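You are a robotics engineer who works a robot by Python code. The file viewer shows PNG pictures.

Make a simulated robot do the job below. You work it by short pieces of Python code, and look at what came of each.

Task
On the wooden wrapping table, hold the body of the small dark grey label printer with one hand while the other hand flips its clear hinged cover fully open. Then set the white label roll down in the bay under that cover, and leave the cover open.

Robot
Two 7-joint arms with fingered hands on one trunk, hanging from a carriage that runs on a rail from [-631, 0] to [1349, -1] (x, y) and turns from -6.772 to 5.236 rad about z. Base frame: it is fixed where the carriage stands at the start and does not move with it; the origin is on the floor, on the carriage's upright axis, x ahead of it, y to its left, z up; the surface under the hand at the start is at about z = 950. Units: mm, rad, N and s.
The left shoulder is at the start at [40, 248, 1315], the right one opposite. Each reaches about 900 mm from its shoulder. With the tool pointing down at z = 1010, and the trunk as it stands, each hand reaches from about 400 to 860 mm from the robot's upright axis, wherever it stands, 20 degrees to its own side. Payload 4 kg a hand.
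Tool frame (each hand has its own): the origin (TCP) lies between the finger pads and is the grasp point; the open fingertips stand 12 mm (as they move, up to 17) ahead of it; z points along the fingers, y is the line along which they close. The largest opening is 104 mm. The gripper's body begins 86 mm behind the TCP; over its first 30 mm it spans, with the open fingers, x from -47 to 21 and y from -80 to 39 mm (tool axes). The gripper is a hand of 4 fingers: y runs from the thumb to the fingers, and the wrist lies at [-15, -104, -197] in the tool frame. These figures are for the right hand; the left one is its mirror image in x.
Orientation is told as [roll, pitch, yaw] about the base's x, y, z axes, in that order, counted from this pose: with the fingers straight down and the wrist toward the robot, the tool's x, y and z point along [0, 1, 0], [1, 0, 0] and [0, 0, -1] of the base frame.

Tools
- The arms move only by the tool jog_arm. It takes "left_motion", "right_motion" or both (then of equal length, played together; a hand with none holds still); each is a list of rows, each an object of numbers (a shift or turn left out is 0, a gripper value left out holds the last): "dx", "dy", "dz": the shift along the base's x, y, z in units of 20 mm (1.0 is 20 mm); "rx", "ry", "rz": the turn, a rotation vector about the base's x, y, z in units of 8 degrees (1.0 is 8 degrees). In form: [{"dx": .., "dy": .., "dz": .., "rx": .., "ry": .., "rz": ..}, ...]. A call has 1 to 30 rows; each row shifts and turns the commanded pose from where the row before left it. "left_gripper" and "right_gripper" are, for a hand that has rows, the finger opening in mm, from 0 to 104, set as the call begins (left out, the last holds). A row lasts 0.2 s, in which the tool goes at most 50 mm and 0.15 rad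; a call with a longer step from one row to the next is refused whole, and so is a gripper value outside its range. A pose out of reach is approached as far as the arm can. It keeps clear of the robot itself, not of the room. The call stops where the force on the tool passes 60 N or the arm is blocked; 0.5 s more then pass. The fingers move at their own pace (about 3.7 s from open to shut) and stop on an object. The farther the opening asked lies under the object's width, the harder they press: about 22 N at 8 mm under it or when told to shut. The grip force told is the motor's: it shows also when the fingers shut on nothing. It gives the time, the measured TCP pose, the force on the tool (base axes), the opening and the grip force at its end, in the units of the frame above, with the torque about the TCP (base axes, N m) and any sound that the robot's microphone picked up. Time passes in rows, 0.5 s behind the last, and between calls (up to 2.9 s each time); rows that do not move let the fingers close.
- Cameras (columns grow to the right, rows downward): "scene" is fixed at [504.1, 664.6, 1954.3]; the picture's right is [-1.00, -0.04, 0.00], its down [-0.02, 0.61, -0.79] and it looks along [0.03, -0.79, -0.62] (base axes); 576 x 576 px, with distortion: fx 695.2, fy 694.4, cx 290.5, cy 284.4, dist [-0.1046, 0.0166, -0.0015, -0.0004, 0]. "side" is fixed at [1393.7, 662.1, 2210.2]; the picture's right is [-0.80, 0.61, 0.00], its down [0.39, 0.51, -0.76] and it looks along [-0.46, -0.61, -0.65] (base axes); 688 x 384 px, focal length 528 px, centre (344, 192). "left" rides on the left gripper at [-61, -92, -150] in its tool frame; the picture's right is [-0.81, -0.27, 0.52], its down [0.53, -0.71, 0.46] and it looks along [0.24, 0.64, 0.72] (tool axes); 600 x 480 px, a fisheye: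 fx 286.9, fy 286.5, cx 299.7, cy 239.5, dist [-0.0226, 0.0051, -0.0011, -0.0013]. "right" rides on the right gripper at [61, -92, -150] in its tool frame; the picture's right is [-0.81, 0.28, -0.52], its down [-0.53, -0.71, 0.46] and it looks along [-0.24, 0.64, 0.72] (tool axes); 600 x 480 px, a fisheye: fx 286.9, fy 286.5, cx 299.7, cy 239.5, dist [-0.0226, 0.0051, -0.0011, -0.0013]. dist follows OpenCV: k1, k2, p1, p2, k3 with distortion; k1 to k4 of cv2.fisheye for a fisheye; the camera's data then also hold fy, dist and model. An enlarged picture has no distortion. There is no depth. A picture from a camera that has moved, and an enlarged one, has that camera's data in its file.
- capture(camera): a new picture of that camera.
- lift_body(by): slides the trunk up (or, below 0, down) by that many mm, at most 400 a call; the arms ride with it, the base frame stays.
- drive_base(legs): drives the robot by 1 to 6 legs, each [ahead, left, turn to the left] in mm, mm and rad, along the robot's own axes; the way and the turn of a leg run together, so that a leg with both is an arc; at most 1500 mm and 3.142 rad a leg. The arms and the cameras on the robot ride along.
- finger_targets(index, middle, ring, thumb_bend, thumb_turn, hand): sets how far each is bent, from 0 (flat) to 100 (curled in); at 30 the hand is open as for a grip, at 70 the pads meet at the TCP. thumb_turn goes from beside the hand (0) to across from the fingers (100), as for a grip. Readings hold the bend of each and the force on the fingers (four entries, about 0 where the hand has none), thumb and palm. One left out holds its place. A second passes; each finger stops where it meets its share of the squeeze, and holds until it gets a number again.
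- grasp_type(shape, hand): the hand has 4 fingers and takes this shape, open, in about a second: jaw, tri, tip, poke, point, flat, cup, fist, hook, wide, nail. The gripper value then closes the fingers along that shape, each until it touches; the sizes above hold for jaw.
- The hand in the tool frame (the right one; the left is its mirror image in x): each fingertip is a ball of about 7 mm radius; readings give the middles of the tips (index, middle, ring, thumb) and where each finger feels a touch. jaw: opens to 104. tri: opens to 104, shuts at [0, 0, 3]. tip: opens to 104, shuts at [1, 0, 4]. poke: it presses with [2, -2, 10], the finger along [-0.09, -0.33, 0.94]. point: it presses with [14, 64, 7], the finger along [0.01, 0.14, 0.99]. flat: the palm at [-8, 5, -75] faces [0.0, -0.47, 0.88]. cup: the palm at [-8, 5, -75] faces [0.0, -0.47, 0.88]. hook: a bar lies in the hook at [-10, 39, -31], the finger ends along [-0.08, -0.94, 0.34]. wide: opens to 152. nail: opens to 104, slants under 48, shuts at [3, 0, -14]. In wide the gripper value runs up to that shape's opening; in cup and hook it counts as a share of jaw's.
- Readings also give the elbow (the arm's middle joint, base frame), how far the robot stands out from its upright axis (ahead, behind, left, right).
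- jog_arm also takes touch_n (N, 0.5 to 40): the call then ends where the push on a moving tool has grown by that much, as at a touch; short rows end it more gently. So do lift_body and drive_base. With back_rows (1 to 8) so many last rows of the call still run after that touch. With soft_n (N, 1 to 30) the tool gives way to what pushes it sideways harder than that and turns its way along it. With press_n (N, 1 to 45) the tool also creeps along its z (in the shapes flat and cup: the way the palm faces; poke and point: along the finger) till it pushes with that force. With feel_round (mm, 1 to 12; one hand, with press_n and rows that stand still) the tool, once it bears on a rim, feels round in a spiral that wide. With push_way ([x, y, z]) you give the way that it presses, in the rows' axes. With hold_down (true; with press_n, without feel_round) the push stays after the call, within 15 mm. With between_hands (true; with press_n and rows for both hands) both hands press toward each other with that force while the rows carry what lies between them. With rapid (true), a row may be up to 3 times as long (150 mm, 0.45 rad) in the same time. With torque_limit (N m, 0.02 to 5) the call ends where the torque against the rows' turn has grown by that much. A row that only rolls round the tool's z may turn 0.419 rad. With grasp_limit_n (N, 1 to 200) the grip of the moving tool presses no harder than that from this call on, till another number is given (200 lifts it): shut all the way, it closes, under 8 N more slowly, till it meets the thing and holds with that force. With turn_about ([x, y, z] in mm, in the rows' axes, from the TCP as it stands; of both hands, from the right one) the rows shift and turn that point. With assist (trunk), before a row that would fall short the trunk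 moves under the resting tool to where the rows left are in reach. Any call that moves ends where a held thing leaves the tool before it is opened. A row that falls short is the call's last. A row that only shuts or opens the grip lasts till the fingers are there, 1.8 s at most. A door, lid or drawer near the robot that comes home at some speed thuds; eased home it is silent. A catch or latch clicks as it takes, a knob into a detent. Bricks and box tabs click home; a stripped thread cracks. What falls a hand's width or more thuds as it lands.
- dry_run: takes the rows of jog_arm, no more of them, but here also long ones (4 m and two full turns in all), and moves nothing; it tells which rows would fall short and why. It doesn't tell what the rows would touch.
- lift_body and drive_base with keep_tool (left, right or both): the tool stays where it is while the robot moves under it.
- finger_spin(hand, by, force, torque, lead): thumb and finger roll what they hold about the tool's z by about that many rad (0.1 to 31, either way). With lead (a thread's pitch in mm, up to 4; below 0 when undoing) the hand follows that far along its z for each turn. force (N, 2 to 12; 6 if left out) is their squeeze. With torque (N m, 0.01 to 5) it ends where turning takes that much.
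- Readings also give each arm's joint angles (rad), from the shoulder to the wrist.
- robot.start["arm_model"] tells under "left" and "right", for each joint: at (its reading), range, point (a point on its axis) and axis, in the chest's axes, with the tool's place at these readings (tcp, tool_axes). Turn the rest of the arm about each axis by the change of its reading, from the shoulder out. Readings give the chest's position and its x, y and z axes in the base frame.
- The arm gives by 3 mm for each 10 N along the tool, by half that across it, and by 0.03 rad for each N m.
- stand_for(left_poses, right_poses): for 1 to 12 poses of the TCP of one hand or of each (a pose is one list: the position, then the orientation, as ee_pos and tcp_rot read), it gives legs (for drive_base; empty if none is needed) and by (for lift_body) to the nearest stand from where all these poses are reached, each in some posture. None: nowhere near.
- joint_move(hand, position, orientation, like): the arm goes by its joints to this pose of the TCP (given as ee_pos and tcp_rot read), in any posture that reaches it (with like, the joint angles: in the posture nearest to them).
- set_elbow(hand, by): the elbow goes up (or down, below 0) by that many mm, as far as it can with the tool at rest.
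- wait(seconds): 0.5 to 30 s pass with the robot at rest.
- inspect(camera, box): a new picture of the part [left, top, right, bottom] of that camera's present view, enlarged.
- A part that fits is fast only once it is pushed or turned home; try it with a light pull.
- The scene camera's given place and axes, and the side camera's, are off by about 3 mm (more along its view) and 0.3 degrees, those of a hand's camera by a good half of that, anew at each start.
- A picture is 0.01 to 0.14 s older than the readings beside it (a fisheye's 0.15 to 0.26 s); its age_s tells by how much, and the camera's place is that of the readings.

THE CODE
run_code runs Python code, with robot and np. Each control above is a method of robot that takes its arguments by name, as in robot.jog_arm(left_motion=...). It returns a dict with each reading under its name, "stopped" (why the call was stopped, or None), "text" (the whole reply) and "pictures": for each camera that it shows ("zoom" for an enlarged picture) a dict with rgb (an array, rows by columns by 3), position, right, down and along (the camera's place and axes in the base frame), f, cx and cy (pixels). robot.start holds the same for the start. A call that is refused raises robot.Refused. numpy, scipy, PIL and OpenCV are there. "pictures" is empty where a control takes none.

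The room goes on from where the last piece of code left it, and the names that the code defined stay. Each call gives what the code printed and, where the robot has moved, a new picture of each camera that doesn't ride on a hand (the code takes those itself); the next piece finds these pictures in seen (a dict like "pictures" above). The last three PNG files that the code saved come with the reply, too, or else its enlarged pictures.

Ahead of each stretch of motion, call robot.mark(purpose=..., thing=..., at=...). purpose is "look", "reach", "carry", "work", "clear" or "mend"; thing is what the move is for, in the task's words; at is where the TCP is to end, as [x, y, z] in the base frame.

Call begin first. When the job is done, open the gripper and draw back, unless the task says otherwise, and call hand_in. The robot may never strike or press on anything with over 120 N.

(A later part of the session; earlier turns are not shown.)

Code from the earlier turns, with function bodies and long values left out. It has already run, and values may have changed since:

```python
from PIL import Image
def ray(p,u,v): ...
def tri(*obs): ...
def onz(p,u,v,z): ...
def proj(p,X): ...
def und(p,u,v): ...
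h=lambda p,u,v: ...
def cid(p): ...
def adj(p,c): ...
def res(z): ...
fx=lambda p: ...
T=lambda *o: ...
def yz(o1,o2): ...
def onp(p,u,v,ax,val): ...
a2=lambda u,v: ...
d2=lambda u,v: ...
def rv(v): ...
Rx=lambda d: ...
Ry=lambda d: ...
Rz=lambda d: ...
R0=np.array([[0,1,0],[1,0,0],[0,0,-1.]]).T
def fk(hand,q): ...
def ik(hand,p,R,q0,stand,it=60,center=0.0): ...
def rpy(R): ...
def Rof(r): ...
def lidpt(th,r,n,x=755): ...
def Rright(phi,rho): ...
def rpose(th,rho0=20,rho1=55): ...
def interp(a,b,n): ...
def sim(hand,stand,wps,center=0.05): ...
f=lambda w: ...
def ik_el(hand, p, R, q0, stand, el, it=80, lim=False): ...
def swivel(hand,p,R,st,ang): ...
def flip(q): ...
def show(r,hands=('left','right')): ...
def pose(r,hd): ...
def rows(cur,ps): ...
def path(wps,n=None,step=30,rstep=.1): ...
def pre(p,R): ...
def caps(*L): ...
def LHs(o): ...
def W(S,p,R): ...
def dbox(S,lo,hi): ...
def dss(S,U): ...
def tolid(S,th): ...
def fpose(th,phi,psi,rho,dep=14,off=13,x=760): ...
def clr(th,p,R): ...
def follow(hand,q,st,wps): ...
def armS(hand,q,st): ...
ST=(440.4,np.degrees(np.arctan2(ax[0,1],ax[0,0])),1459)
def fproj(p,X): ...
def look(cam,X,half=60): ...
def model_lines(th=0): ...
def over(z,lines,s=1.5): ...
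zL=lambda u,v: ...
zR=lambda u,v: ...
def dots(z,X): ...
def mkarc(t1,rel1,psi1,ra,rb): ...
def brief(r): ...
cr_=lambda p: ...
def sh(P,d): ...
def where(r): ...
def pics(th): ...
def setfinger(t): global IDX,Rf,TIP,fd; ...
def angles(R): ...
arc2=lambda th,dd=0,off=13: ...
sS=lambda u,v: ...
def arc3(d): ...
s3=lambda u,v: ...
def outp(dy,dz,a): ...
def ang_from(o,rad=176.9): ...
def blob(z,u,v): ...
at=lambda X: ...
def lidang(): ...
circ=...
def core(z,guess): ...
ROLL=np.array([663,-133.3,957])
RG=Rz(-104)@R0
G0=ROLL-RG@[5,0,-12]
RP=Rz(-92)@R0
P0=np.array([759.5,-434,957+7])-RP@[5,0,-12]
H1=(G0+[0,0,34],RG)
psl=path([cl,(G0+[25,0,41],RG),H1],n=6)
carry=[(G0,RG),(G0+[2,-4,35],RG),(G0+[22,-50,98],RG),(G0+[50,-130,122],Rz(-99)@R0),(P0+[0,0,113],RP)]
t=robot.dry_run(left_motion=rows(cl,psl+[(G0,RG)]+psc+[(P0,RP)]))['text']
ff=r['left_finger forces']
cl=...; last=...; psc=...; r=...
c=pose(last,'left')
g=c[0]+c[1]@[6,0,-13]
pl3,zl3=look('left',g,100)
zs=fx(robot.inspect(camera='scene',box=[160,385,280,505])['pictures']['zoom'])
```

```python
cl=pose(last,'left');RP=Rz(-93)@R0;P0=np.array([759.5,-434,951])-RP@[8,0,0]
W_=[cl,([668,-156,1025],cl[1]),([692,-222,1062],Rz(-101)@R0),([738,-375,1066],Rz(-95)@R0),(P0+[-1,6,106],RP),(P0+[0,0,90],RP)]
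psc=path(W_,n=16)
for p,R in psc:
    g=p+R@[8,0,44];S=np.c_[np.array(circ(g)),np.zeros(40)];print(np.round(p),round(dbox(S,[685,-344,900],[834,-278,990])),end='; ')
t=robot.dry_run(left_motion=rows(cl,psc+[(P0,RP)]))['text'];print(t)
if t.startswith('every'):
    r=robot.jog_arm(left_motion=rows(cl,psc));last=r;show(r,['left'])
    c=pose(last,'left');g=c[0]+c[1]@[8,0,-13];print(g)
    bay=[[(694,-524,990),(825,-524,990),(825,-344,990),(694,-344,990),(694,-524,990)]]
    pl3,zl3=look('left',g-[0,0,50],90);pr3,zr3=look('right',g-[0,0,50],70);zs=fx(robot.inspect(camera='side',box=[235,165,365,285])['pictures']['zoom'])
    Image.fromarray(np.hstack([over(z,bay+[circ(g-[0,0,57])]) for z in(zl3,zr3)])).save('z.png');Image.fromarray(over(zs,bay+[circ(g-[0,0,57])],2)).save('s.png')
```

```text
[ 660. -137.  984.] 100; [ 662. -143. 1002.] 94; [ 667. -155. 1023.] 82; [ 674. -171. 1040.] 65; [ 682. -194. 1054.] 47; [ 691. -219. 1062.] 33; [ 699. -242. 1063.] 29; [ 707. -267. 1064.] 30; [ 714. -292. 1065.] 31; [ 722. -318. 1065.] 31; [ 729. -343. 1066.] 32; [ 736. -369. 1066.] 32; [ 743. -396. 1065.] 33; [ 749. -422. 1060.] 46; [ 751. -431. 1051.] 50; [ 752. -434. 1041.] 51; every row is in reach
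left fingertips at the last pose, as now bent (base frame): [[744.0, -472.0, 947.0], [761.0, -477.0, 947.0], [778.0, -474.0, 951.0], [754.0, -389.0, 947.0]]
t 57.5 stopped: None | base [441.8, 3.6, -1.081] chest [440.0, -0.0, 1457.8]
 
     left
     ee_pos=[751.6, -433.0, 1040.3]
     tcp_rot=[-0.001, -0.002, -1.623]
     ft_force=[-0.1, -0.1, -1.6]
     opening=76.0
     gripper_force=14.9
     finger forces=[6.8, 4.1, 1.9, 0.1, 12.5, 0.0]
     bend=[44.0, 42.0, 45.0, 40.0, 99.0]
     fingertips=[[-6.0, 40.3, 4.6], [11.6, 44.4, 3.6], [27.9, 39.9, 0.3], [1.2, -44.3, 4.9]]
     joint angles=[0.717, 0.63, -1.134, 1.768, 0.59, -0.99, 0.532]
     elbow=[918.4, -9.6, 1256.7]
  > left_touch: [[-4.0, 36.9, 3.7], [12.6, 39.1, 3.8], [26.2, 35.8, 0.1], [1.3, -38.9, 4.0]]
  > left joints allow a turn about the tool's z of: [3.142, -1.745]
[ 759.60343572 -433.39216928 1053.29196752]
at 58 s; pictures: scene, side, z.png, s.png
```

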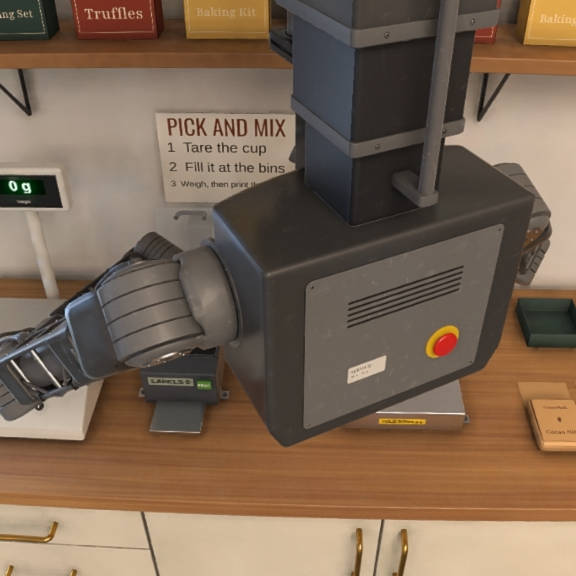

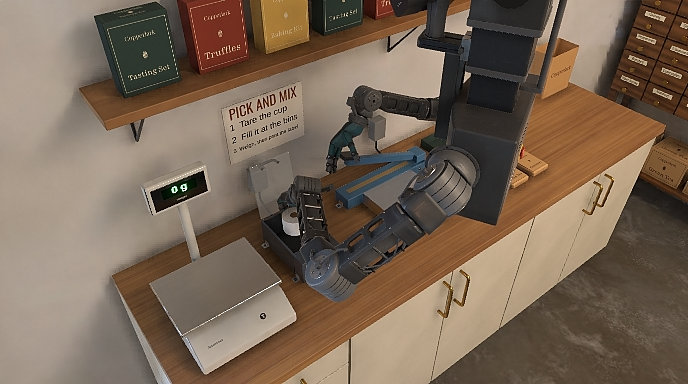

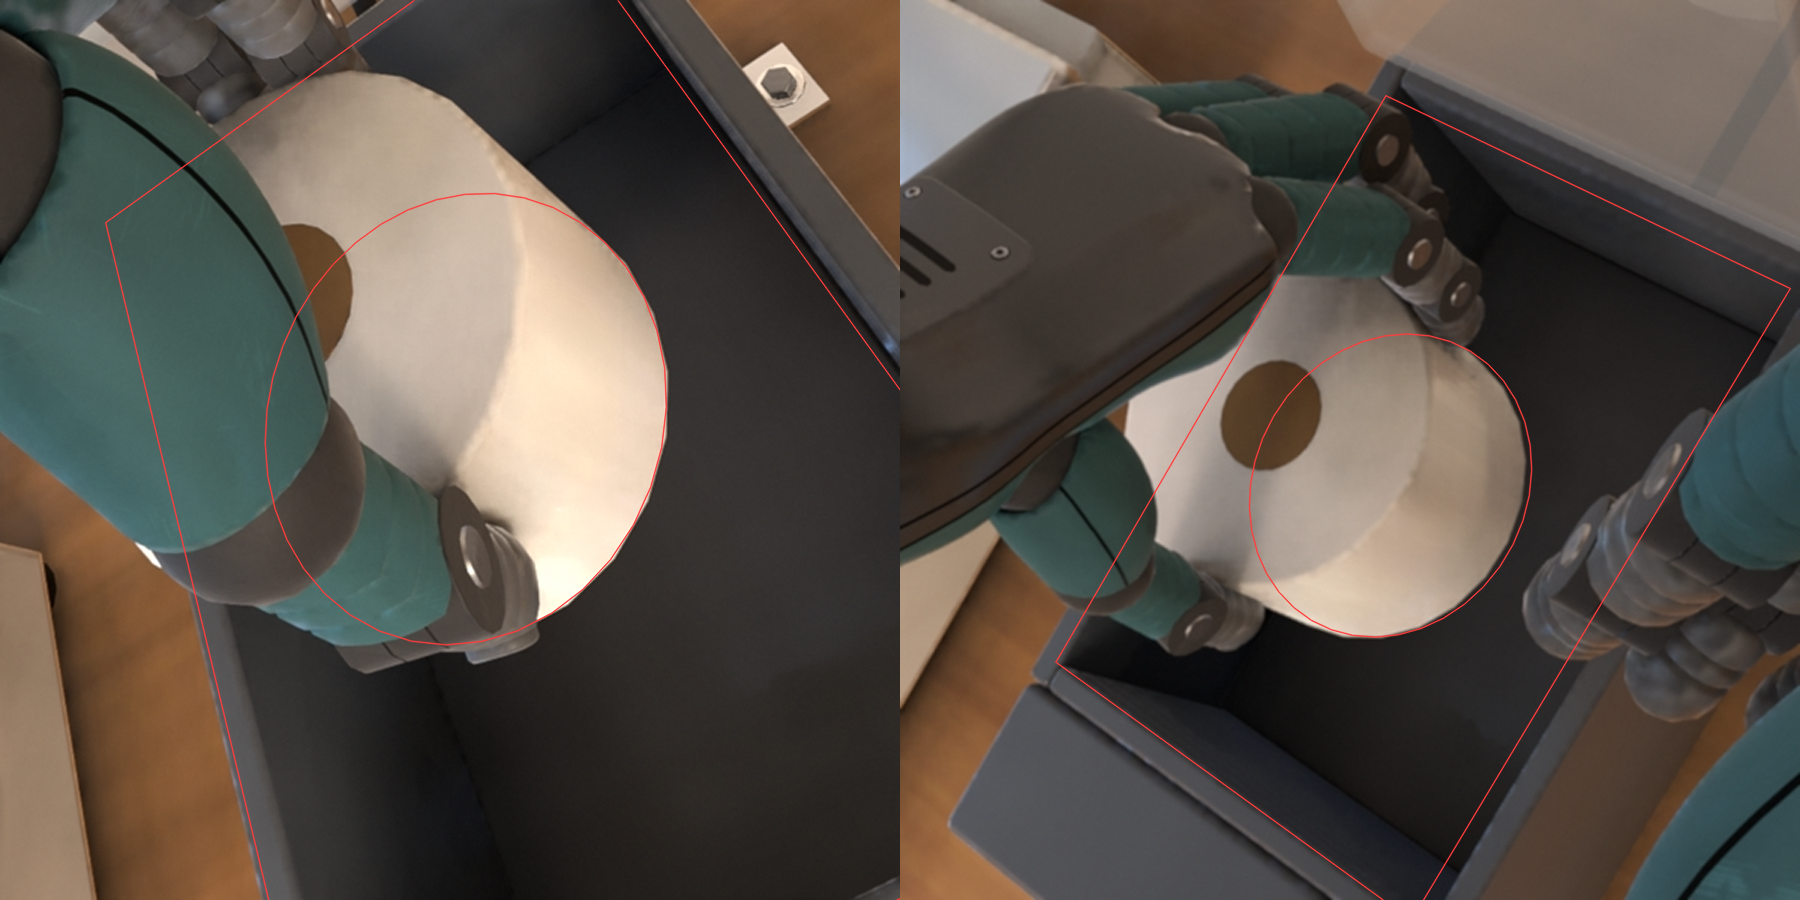

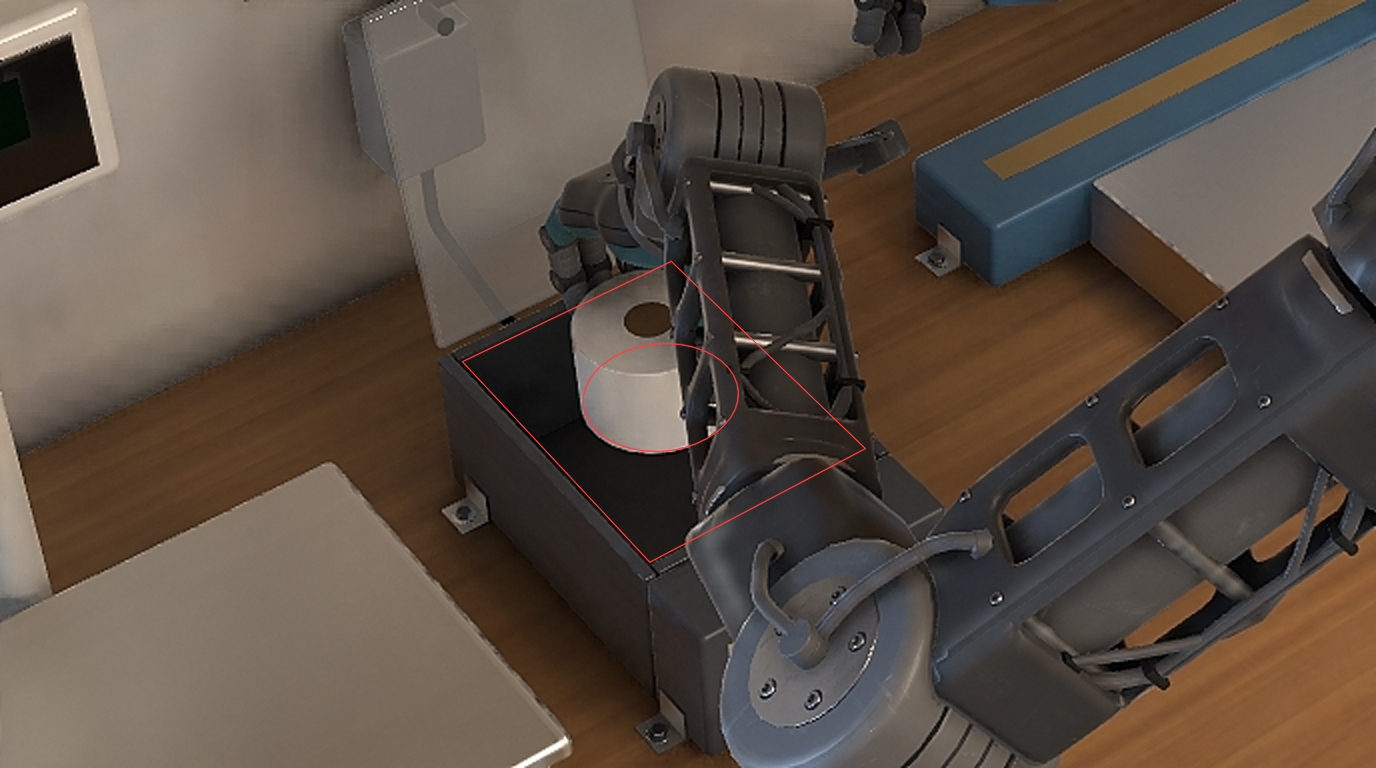

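```python
cl=pose(last,'left')
r=robot.jog_arm(left_motion=rows(cl,path([cl,(cl[0]-[0,0,72],cl[1])],n=6)));print(r['stopped'],r['left_ee_pos'],r['left_ft_force'])
if not r['stopped'] and r['left_ft_force'][2]<0.5:
    r=robot.jog_arm(left_motion=[dict(dz=-.22)]*2+[dict(dz=-.12)]*8,touch_n=3.5)
last=r;show(r,['left'])
c=pose(last,'left');g=c[0]+c[1]@[8,0,-13];print(g)
pl3,zl3=look('left',g,100);pr3,zr3=look('right',g,70)
Image.fromarray(np.hstack([over(z,[circ(g)]) for z in(zl3,zr3)])).save('z.png')
```

```text
None [752.4, -433.4, 969.2] [-1.4, -0.5, -1.0]
t 61.2 stopped: stopped in row 8 (left hand): the force on the tool changed by as much as was asked; the commanded pose now lies on the row's line, as far along as the tool got | base [441.8, 3.6, -1.081] chest [440.0, -0.0, 1457.7]
 
     left
     ee_pos=[751.4, -433.2, 952.7]
     tcp_rot=[-0.001, -0.004, -1.623]
     ft_force=[-0.5, 0.3, -1.9]
     opening=76.7
     gripper_force=15.0
     finger forces=[7.4, 3.8, 2.1, 0.0, 12.8, 0.0]
     bend=[44.0, 42.0, 45.0, 39.0, 99.0]
     fingertips=[[-6.0, 40.3, 4.6], [11.6, 44.4, 3.6], [27.9, 39.9, 0.3], [-0.3, -43.9, 3.9]]
     joint angles=[0.625, 0.552, -1.169, 1.564, 0.494, -0.808, 0.508]
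     elbow=[892.1, -7.6, 1230.3]
  > left_touch: [[-4.1, 35.8, 4.2], [11.1, 39.0, 4.0], [25.0, 35.3, 0.1], [2.0, -40.3, 4.0]]
  > left joints allow a turn about the tool's z of: [2.094, -1.396]
  > stopped in row 8 (left hand): the force on the tool changed by as much as was asked; the commanded pose now lies on the row's line, as far along as the tool got
[ 759.40479155 -433.56622081  965.69188957]
at 61 s; pictures: scene, side, z.png
```

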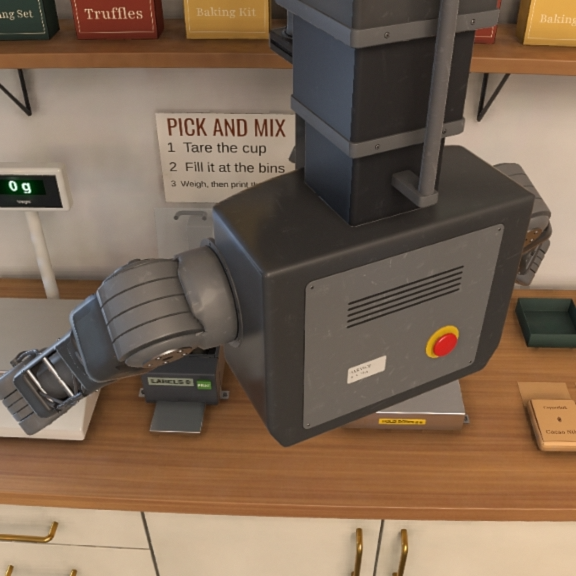

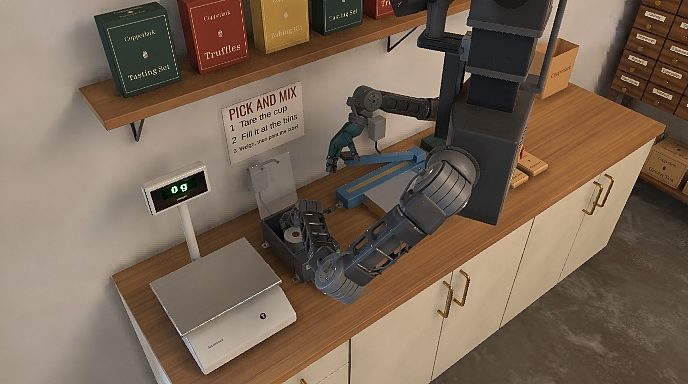

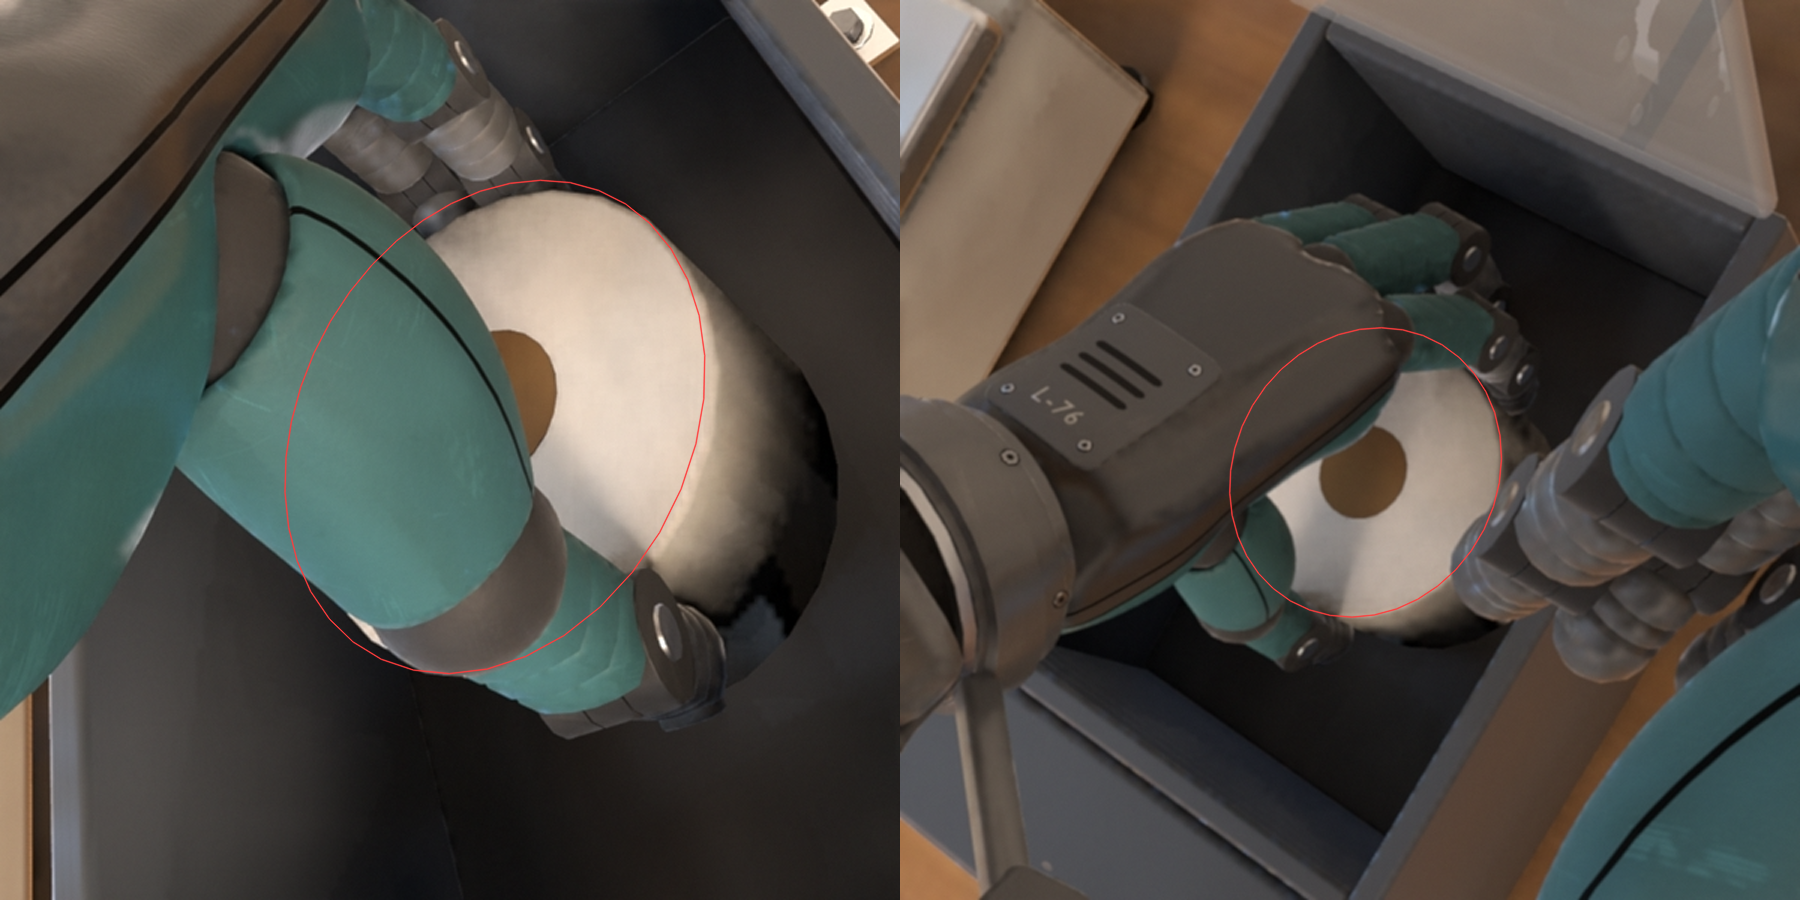

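```python
r=robot.jog_arm(left_motion=[dict(dz=-.05)]);print(r['stopped'],r['left_ee_pos'],r['left_ft_force'])
robot.mark(purpose='clear',thing='white label roll',at=[835,-275,1090])
r=robot.jog_arm(left_motion=[dict()],left_gripper=104);print(r['stopped'],r['left_opening'],r['left_finger forces'],r['left_ft_force'],[l for l in r['text'].splitlines() if 'sound' in l])
if r['left_opening']>93 and max(r['left_finger forces'])<.6:
    cl=pose(r,'left');ps=path([cl,(cl[0]+[0,0,45],cl[1]),(cl[0]+[4,8,88],cl[1]),([835,-275,1090],Rz(-100)@Ry(-8)@R0)],n=12)
    t=robot.dry_run(left_motion=rows(cl,ps))['text'];print(t)
    if t.startswith('every'):r=robot.jog_arm(left_motion=rows(cl,ps))
last=r;show(r);lidang()
pl3,zl3=look('left',g,90);pr3,zr3=look('right',g,70);print('roll',core(zr3,g))
zs=robot.inspect(camera='side',box=[215,130,375,300])['pictures']['zoom']
Image.fromarray(np.hstack([pl3['rgb'],pr3['rgb']])).save('w.png');Image.fromarray(over(zr3,[circ(g)],1)).save('z.png');Image.fromarray(over(zs,[],2)).save('s.png')
```

```text
None [751.5, -433.3, 952.4] [-1.0, 0.1, -0.7]
None 103.6 [0.0, 0.1, 0.0, 0.0, 0.1, 0.0] [0.1, -0.4, -0.2] []
every row is in reach
left fingertips at the last pose, as now bent (base frame): [[821.0, -331.0, 1095.0], [838.0, -335.0, 1094.0], [854.0, -339.0, 1099.0], [847.0, -218.0, 1080.0]]
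t 66.1 stopped: None | base [441.8, 3.6, -1.081] chest [440.0, -0.0, 1458.3]
 
     left
     ee_pos=[837.7, -274.8, 1091.5]
     tcp_rot=[0.0, -0.139, -1.743]
     ft_force=[0.0, 0.9, 0.3]
     opening=103.6
     gripper_force=0.0
     finger forces=[0.0, 0.0, 0.1, 0.0, 0.1, 0.0]
     bend=[30.0, 30.0, 30.0, 30.0, 97.0]
     fingertips=[[-5.8, 57.6, 2.3], [11.3, 59.4, 4.2], [28.5, 60.5, 0.1], [0.2, -59.3, 1.6]]
     joint angles=[0.496, 1.321, -1.021, 2.218, 0.777, -0.564, 0.412]
     elbow=[979.8, 170.9, 1372.8]
 
     right
     ee_pos=[595.8, -392.5, 1204.2]
     tcp_rot=[0.831, 0.612, -1.077]
     ft_force=[0.1, 0.2, -0.1]
     opening=98.0
     gripper_force=0.0
     finger forces=[0.0, 0.0, 0.1, 0.0, 0.0, 0.0]
     bend=[31.0, 30.0, 30.0, 33.0, 97.0]
     fingertips=[[5.8, 57.0, 3.2], [-11.0, 59.1, 3.9], [-28.4, 60.4, 0.5], [0.2, -59.4, 0.3]]
     joint angles=[0.454, 0.702, -0.592, 2.145, 1.155, -1.365, 1.422]
     elbow=[131.2, -366.9, 1239.1]
  > left joints allow a turn about the tool's z of: [3.491, -1.745]
lid 99.88
lid 100.05
roll [ 758.4 -433.8   13.2]
at 66 s; pictures: scene, side, w.png, z.png, s.png
```

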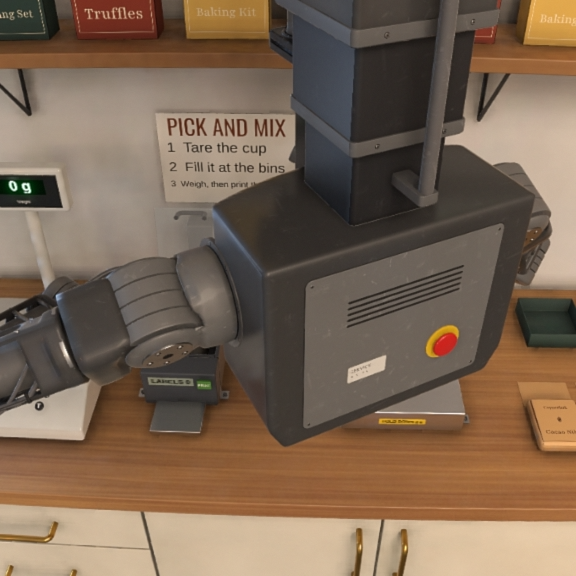

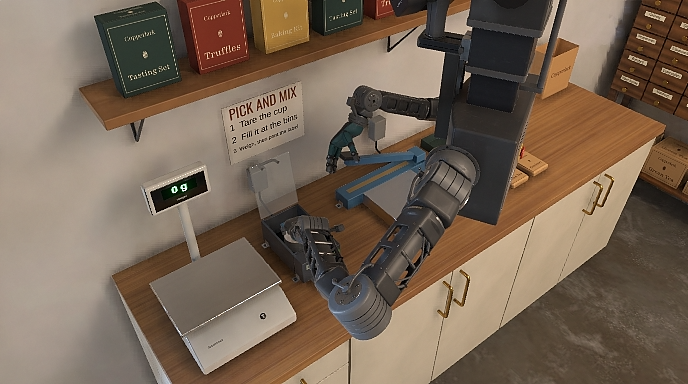

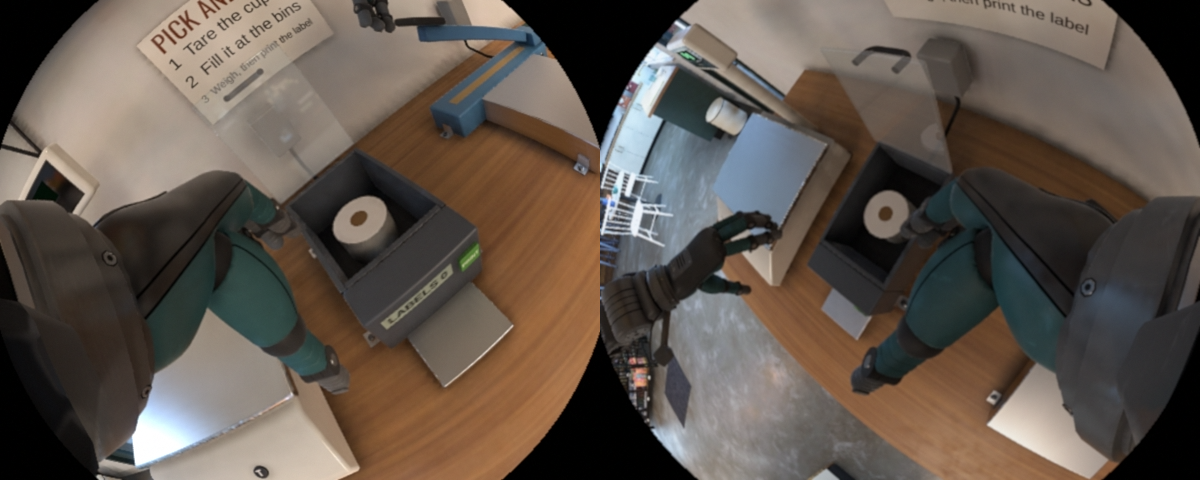

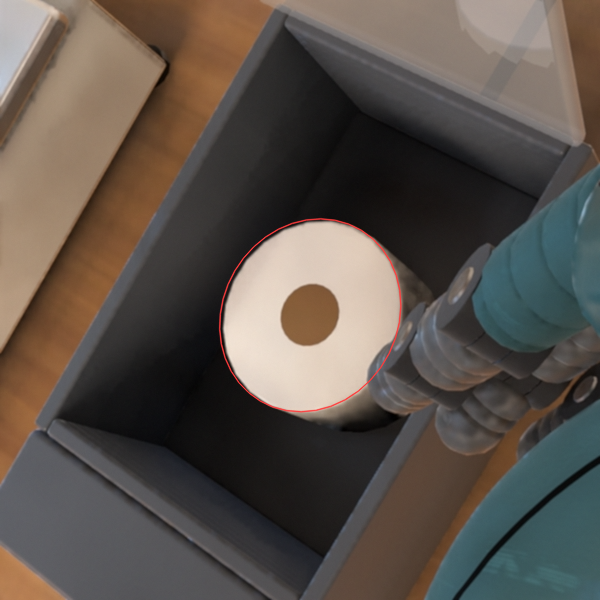

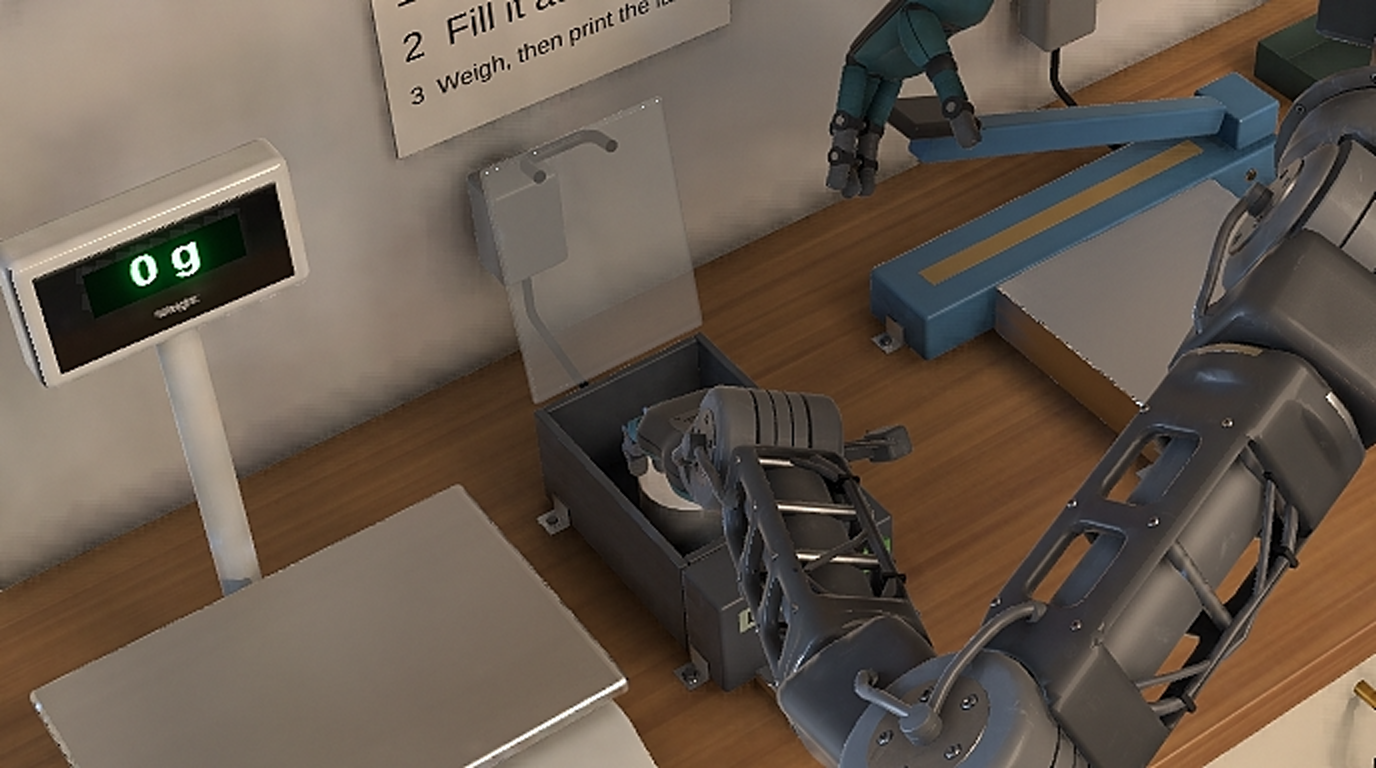

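Request:
hand_in()

```text
Handed in.
```

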